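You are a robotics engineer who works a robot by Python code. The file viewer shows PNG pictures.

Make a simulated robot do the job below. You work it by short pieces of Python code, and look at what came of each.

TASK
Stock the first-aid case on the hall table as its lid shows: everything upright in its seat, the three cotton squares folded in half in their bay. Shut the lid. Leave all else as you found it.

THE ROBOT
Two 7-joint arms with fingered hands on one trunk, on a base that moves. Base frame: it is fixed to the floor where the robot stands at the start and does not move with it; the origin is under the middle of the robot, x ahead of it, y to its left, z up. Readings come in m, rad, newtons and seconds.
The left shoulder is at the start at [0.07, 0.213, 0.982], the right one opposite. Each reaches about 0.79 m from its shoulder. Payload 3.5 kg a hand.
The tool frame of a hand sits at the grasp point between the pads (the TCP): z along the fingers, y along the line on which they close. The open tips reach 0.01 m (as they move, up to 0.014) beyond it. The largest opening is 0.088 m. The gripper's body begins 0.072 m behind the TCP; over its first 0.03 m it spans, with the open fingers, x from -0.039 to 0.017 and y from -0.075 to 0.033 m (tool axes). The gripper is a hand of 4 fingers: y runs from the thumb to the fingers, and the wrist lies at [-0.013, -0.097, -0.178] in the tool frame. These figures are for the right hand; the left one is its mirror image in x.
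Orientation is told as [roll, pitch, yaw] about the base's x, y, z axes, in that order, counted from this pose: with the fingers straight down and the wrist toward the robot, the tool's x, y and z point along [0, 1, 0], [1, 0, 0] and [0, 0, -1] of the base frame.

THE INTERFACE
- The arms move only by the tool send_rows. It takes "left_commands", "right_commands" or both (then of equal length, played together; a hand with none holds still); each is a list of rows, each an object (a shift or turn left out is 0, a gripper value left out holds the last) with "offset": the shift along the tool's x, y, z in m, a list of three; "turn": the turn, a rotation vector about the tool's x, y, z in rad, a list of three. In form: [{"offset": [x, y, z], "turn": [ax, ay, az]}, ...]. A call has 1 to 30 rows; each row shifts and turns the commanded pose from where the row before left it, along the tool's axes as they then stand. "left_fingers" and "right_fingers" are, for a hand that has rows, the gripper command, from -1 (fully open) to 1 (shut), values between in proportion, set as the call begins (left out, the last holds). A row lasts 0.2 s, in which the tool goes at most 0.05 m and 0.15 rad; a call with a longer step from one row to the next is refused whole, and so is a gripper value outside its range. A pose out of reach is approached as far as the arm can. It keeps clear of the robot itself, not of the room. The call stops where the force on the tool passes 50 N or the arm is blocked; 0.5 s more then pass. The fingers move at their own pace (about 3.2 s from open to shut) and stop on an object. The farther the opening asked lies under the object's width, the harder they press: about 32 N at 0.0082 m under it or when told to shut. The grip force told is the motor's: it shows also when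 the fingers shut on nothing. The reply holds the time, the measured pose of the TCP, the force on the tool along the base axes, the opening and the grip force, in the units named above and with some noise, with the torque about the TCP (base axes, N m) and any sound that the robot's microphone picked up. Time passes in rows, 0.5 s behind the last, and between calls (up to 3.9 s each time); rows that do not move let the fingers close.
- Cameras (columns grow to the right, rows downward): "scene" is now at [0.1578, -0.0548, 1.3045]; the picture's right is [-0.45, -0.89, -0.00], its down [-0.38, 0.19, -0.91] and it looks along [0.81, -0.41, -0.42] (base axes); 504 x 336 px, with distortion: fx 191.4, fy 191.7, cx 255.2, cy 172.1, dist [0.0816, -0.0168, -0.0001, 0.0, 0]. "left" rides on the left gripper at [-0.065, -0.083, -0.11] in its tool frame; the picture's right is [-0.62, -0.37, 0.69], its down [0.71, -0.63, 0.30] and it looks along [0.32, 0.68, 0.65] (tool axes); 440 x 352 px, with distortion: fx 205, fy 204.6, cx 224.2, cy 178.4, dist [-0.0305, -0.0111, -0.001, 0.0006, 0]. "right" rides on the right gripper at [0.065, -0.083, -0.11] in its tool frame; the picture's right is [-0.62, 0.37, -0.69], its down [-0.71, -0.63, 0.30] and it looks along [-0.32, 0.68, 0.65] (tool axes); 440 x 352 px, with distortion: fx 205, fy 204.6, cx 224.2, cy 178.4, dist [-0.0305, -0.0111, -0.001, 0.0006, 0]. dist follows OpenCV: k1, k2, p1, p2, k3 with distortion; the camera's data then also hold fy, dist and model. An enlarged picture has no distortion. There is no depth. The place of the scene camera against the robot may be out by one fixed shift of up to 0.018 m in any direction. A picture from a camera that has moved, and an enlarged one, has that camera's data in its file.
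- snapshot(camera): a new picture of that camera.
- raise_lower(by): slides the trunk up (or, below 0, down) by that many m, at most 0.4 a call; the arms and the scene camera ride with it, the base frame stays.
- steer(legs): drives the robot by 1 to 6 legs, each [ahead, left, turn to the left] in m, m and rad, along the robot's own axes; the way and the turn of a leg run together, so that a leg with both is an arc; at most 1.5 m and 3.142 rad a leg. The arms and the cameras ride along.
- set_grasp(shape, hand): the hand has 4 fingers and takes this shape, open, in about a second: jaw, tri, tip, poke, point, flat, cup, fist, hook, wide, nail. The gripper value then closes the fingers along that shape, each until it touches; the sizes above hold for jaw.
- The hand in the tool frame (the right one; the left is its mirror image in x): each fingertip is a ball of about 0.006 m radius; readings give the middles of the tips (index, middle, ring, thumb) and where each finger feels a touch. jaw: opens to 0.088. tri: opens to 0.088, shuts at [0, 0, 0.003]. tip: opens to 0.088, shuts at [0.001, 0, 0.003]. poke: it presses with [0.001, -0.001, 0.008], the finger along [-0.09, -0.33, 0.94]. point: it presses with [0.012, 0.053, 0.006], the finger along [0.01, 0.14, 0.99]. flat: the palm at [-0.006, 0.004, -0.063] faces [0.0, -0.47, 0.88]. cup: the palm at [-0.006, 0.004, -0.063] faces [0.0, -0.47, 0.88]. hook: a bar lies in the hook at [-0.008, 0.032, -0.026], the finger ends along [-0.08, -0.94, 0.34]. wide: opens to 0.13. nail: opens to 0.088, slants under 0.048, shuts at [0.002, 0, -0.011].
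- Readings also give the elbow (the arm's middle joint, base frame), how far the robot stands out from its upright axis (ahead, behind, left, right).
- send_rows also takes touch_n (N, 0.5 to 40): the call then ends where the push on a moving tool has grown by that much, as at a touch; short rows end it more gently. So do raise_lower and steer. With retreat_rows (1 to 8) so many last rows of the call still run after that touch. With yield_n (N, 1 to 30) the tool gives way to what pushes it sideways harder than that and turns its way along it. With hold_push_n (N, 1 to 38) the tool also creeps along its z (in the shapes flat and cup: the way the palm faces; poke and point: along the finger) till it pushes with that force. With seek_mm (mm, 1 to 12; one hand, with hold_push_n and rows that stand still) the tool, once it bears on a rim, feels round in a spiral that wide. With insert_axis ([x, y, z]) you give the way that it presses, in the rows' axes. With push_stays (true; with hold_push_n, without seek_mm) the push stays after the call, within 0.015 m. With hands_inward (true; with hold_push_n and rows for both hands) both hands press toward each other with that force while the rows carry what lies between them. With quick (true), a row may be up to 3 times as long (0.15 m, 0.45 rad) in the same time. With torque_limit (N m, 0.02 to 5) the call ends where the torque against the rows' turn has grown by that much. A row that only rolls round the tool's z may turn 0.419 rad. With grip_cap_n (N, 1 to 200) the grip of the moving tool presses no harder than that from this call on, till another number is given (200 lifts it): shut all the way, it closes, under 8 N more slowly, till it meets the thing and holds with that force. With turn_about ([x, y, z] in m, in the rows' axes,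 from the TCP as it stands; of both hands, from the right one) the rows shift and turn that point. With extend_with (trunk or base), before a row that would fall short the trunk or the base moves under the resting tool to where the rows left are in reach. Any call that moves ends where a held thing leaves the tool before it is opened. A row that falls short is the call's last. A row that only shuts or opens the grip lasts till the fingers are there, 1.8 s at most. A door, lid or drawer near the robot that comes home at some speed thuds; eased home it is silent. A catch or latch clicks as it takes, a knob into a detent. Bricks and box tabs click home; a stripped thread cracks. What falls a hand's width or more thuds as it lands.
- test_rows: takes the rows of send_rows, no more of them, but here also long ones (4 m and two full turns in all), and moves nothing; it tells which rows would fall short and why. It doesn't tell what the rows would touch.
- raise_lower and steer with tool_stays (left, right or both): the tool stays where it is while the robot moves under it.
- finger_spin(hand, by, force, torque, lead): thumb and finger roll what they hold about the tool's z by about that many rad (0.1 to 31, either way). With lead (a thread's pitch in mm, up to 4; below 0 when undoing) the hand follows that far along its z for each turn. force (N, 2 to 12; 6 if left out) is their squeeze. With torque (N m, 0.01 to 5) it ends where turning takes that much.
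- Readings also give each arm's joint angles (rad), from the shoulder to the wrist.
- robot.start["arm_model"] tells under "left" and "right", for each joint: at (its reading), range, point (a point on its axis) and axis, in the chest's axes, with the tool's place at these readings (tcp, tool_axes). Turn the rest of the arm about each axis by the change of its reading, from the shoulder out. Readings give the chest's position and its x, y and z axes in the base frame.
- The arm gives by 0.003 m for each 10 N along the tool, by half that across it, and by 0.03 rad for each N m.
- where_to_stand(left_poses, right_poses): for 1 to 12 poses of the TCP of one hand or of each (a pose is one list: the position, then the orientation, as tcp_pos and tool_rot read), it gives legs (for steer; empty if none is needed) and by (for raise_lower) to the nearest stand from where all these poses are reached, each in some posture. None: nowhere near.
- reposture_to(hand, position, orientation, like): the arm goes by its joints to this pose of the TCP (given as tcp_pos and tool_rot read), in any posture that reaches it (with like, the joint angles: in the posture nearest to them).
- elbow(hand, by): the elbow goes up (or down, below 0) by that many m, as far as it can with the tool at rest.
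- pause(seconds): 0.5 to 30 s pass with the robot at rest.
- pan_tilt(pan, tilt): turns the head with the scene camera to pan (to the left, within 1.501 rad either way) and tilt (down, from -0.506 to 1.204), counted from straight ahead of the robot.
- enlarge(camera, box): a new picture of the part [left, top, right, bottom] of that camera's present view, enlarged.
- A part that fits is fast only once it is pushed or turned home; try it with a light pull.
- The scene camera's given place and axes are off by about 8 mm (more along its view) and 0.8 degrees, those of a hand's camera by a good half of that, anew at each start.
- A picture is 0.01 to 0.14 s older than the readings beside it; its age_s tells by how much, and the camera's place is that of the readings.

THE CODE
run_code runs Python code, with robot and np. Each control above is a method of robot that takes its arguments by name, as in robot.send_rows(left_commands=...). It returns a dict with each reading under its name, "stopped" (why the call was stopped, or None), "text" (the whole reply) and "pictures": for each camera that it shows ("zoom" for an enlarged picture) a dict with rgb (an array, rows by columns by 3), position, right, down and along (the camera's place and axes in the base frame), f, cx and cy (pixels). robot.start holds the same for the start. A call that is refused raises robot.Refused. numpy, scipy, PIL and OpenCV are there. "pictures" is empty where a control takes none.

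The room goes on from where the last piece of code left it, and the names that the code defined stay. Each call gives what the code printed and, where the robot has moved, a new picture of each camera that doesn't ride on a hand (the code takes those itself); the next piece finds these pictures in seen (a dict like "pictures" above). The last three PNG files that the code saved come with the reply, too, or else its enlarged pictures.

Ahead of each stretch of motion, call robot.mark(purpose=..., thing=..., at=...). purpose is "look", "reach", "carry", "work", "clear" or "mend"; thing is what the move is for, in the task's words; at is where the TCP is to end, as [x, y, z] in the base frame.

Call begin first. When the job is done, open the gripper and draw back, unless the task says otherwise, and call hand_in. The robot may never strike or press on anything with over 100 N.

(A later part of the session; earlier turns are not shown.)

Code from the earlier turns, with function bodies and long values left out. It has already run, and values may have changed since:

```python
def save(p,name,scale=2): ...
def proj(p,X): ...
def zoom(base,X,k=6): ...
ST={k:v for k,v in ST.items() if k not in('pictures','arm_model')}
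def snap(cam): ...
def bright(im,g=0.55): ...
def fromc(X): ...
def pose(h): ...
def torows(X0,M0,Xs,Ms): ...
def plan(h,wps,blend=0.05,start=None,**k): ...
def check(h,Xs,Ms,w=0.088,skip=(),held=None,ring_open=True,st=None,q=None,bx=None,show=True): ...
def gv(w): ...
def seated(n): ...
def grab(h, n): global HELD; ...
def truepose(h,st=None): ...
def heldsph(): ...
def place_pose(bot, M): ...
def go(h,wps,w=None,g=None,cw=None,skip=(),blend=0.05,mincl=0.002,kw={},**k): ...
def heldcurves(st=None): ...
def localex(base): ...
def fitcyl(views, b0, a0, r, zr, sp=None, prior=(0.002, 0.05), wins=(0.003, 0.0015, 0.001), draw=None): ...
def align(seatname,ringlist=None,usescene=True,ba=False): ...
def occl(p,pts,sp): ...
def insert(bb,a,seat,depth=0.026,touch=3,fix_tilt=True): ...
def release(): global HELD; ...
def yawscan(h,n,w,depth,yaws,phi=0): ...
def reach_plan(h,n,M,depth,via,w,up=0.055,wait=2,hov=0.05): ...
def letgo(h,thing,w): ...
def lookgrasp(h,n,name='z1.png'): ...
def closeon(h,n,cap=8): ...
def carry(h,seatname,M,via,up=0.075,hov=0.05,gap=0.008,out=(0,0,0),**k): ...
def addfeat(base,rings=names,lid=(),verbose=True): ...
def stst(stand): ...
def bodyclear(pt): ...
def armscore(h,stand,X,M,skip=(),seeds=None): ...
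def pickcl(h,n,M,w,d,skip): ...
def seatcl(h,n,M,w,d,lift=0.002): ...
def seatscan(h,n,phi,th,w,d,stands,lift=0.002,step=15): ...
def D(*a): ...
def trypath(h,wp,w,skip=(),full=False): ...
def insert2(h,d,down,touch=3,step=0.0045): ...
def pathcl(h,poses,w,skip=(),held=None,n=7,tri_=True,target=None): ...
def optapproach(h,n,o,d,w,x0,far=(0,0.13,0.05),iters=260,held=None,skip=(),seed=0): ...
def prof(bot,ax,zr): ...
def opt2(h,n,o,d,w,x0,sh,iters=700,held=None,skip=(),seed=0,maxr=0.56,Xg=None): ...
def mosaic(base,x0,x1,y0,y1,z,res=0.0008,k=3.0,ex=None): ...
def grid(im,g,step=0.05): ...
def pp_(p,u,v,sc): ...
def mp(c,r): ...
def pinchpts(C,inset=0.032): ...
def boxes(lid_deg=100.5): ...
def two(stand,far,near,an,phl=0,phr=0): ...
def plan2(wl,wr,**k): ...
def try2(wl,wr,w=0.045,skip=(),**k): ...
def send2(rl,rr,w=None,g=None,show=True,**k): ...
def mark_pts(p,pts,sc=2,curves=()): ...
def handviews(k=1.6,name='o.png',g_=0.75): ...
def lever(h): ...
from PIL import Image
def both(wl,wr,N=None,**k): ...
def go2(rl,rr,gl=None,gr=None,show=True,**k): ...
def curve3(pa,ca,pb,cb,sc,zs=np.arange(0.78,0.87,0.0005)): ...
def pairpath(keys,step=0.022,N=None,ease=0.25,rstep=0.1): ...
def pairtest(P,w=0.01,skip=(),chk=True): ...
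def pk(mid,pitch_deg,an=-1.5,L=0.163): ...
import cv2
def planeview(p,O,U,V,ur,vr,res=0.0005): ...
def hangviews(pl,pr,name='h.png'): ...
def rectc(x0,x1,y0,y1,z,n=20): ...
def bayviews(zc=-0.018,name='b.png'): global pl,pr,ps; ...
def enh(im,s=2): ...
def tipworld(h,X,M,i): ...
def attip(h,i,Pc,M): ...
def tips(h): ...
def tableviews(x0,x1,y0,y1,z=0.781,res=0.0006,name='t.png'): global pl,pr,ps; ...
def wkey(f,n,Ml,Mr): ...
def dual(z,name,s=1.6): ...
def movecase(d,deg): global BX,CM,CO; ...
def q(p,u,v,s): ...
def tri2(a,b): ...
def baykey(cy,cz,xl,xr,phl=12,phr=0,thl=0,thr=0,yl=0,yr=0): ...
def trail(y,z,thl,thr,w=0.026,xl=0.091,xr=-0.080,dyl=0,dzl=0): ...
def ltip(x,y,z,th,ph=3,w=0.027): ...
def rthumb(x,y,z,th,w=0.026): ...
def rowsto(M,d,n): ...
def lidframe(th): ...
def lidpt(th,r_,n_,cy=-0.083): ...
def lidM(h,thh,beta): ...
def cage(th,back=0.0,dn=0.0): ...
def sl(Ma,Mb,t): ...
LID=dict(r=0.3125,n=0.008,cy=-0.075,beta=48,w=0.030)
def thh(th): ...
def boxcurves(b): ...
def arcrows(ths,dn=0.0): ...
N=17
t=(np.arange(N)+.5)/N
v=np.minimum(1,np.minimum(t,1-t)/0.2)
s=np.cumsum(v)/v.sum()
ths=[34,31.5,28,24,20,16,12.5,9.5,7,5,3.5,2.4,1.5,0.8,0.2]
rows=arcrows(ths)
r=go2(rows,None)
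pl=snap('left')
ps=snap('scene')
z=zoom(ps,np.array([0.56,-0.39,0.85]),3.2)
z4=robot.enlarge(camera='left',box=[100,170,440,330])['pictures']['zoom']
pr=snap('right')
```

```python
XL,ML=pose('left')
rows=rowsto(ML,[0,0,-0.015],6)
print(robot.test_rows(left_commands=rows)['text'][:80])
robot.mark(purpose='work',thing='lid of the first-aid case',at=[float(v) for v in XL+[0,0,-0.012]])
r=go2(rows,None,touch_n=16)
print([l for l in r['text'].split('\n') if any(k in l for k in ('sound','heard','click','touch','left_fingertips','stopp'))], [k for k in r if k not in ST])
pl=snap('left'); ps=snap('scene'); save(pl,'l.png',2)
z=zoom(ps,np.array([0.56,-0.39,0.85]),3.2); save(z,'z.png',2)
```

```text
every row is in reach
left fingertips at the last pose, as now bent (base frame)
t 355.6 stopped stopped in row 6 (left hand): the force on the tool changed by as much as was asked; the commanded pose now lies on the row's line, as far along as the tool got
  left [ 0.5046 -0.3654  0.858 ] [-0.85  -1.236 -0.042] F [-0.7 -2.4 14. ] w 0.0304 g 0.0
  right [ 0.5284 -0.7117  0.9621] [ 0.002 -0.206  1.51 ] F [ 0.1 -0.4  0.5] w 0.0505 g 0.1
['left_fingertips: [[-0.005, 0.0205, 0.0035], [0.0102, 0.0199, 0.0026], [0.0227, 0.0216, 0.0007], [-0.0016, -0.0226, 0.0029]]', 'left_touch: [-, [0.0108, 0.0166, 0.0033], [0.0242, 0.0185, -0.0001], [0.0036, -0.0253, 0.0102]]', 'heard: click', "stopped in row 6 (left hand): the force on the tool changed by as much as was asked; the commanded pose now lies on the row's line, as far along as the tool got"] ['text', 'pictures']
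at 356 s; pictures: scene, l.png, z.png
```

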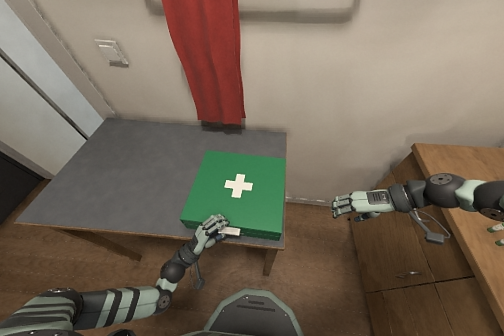

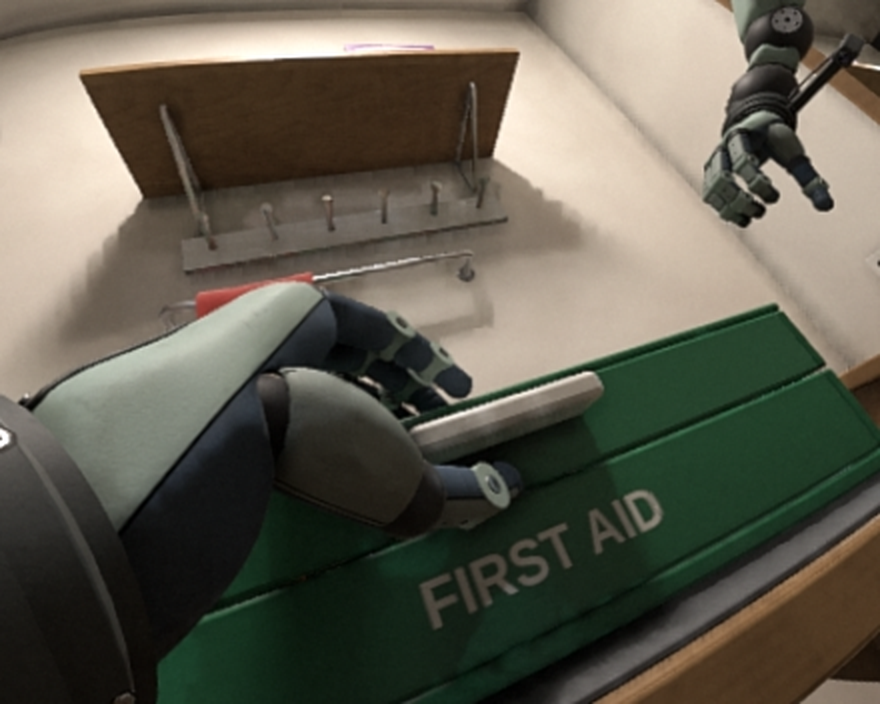

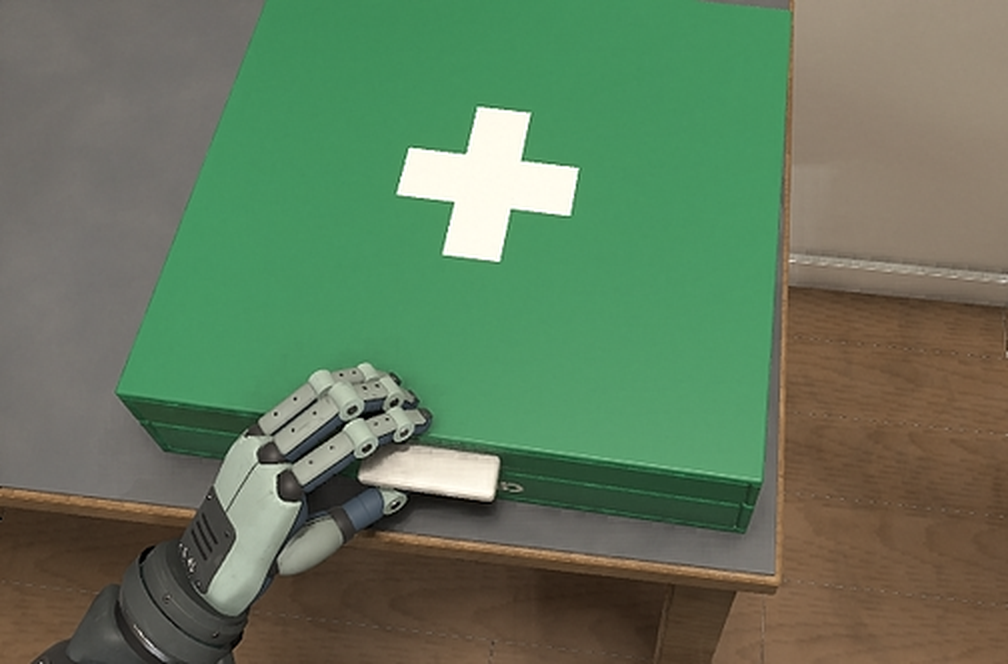

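```python
XL,ML=pose('left')
w1=XL+np.array([-0.002,0.001,0.006]); w2=w1-ML[:,2]*0.05+np.array([0,0,0.003]); w3=w2+np.array([-0.01,0.06,0.05])
r1=plan('left',[(w1,ML)],N=2)[0]
r2,Xs,Ms=plan('left',[(w2,ML,0.02),(w3,ML)],start=(w1,ML),step=0.02) if False else (None,None,None)
rows,Xs,Ms=plan('left',[(w1,ML,0.002),(w2,ML,0.02),(w3,ML)],step=0.016)
print(len(rows),np.round(Xs[:4]-XL,4)); check('left',Xs,Ms,w=0.05,bx=boxes(0.0))
print(robot.test_rows(left_commands=rows)['text'][:200])
r2=torows(w1,ML,*plan('left',[(w2,ML,0.02),(w3,ML)],step=0.018)[1:]) if False else None
```

```text
10 [[-0.0044  0.0042  0.0071]
 [-0.0129  0.0153  0.0111]
 [-0.0214  0.0265  0.0151]
 [-0.0284  0.0381  0.0206]]
10 rows; ik err 0.0 q [-0.05  1.16  1.84  1.81 -1.26 -0.79 -1.81] elbow [ 0.21 -0.    1.06] [('lidH', 2, 0), ('lidP', 5, 0), ('lidT', 5, 0), ('cF', 11, 0), ('foam', 28, 0), ('tape2', 35, 0)]
every row is in reach
left fingertips at the last pose, as now bent (base frame): [[0.471, -0.27, 0.942], [0.482, -0.261, 0.938], [0.49, -0.251, 0.936], [0.459, -0.267, 0.901]]
at 356 s; pictures: scene
```

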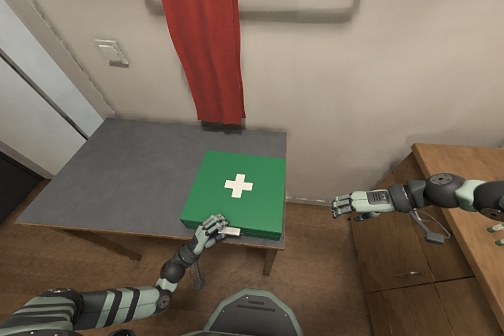

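```python
off=np.array([[-0.001,0.0005,0.003],[-0.005,0.003,0.0055],[-0.013,0.010,0.007],[-0.024,0.021,0.009],[-0.035,0.035,0.014],[-0.044,0.050,0.024],[-0.051,0.065,0.037],[-0.056,0.079,0.051],[-0.060,0.089,0.062],[-0.061,0.093,0.067]])
Xs=XL+off; Ms=np.array([ML]*len(Xs))
rows=[{'offset':[float(v) for v in ML.T@d]} for d in np.diff(np.vstack([[0,0,0],off]),axis=0)]
check('left',Xs,Ms,w=0.045,bx=boxes(0.0))
tt=robot.test_rows(left_commands=rows)['text']; print(tt[:120])
if tt.startswith('every'):
    robot.mark(purpose='clear',thing='lid of the first-aid case',at=[float(v) for v in Xs[-1]])
    r=go2(rows,None,gl=gv(0.07)); print([l for l in r['text'].split('\n') if any(k in l for k in ('heard','touch'))])
pl=snap('left'); ps=snap('scene'); pr=snap('right')
Image.fromarray(bright(np.hstack([cv2.resize(p['rgb'],None,fx=1.8,fy=1.8,interpolation=cv2.INTER_CUBIC) for p in (pl,pr)]),0.75)).save('o.png')
z=zoom(ps,np.array([0.60,-0.39,0.85]),2.8); save(z,'z.png',2); save(ps,'s.png',2.5)
```

```text
10 rows; ik err 0.0 q [-0.1   1.15  1.84  1.84 -1.27 -0.82 -1.87] elbow [ 0.21 -0.    1.06] [('lidP', 0, 0), ('lidT', 0, 0), ('lidH', 2, 1), ('cF', 7, 0), ('foam', 24, 0), ('tape2', 29, 0)]
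every row is in reach
left fingertips at the last pose, as now bent (base frame): [[0.451, -0.278, 0.94], [0.462, -0.268
t 358.8 stopped None
  left [ 0.4466 -0.2725  0.9198] [-0.855 -1.215 -0.036] F [-1.   0.1 -0.5] w 0.0698 g 0.0
  right [ 0.5288 -0.7103  0.962 ] [ 0.002 -0.204  1.512] F [ 0.3 -0.7  0.1] w 0.0505 g 0.0
[]
at 359 s; pictures: scene, o.png, z.png, s.png
```

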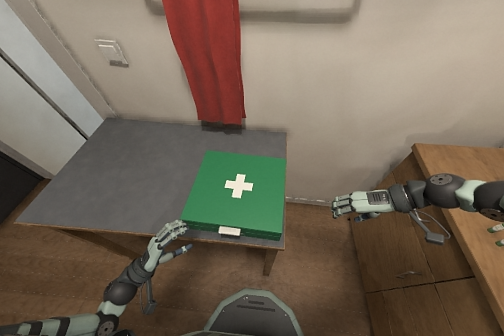

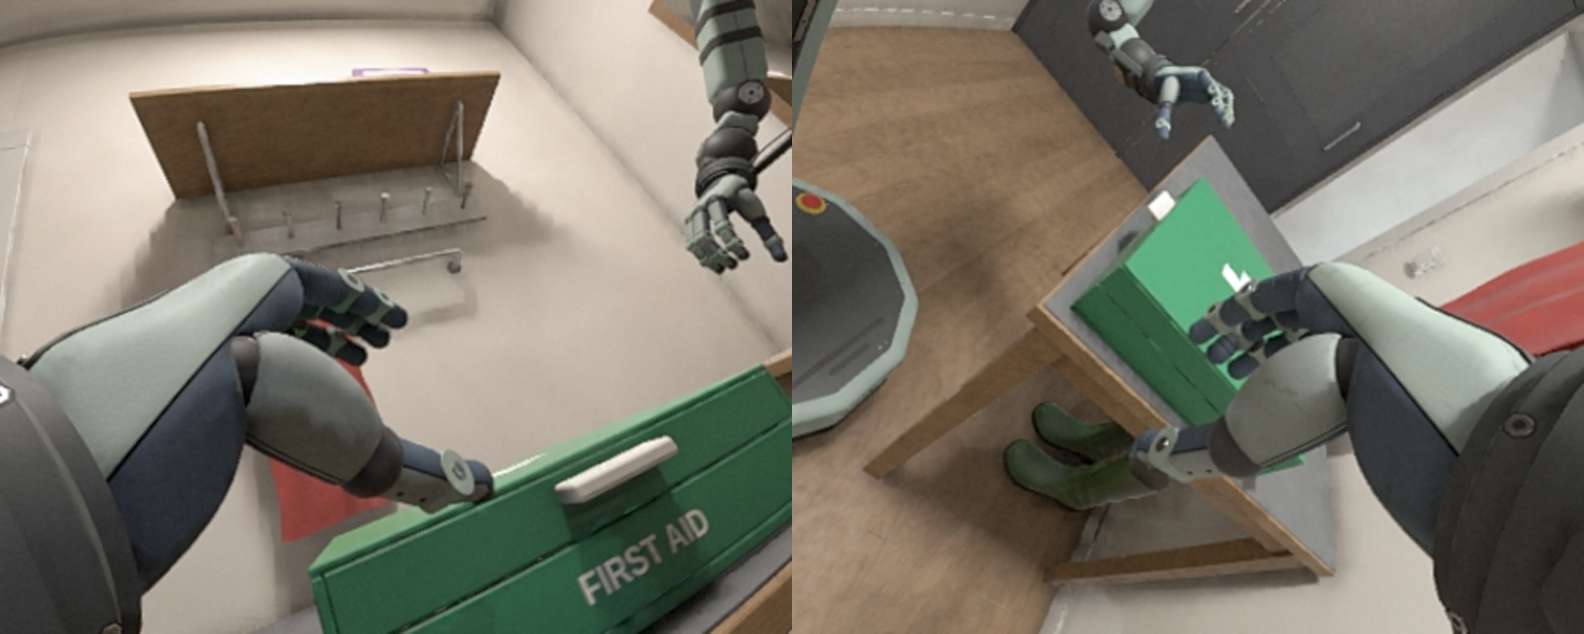

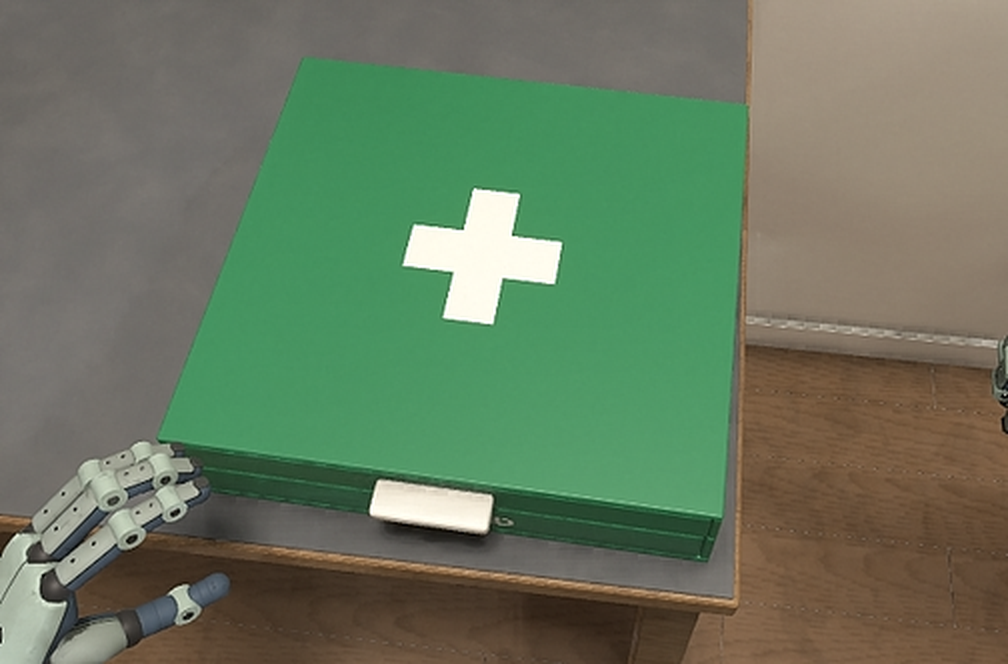

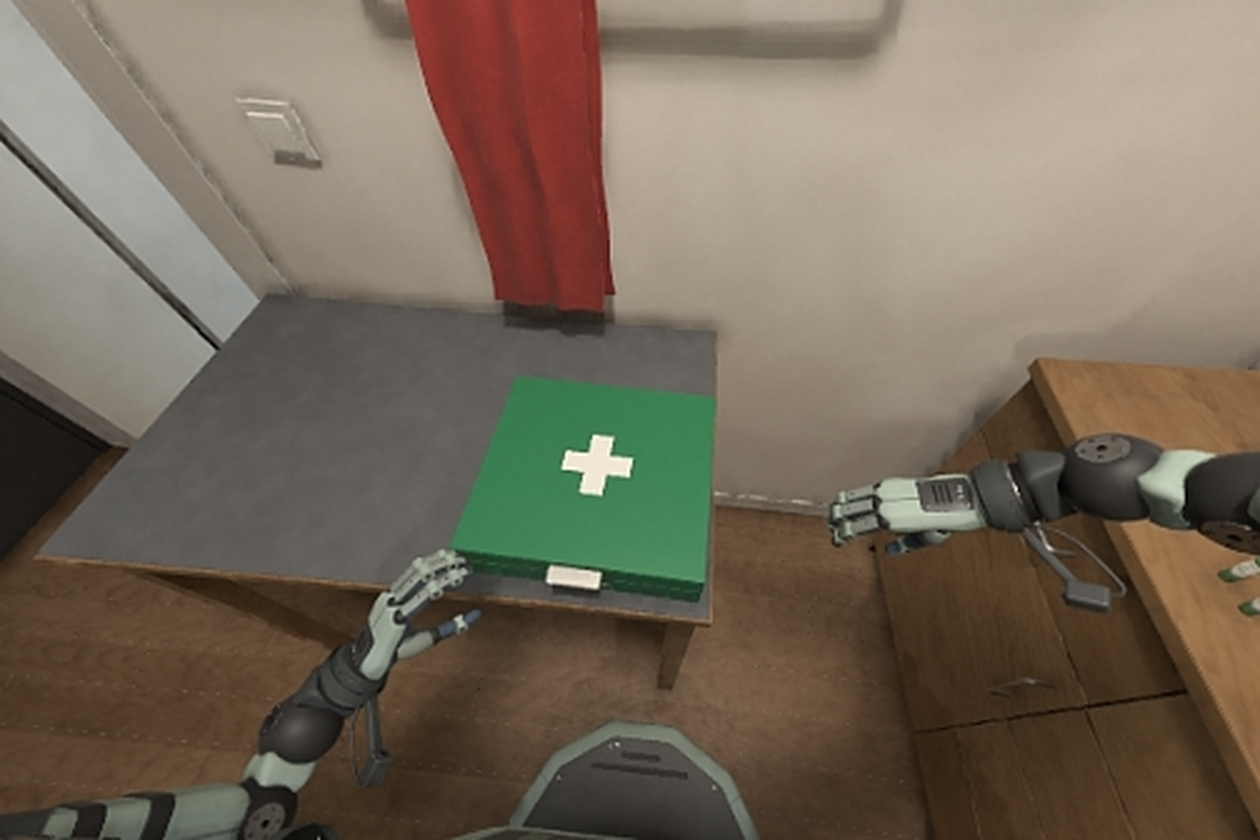

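Request:
hand_in()

```text
Handed in.
```

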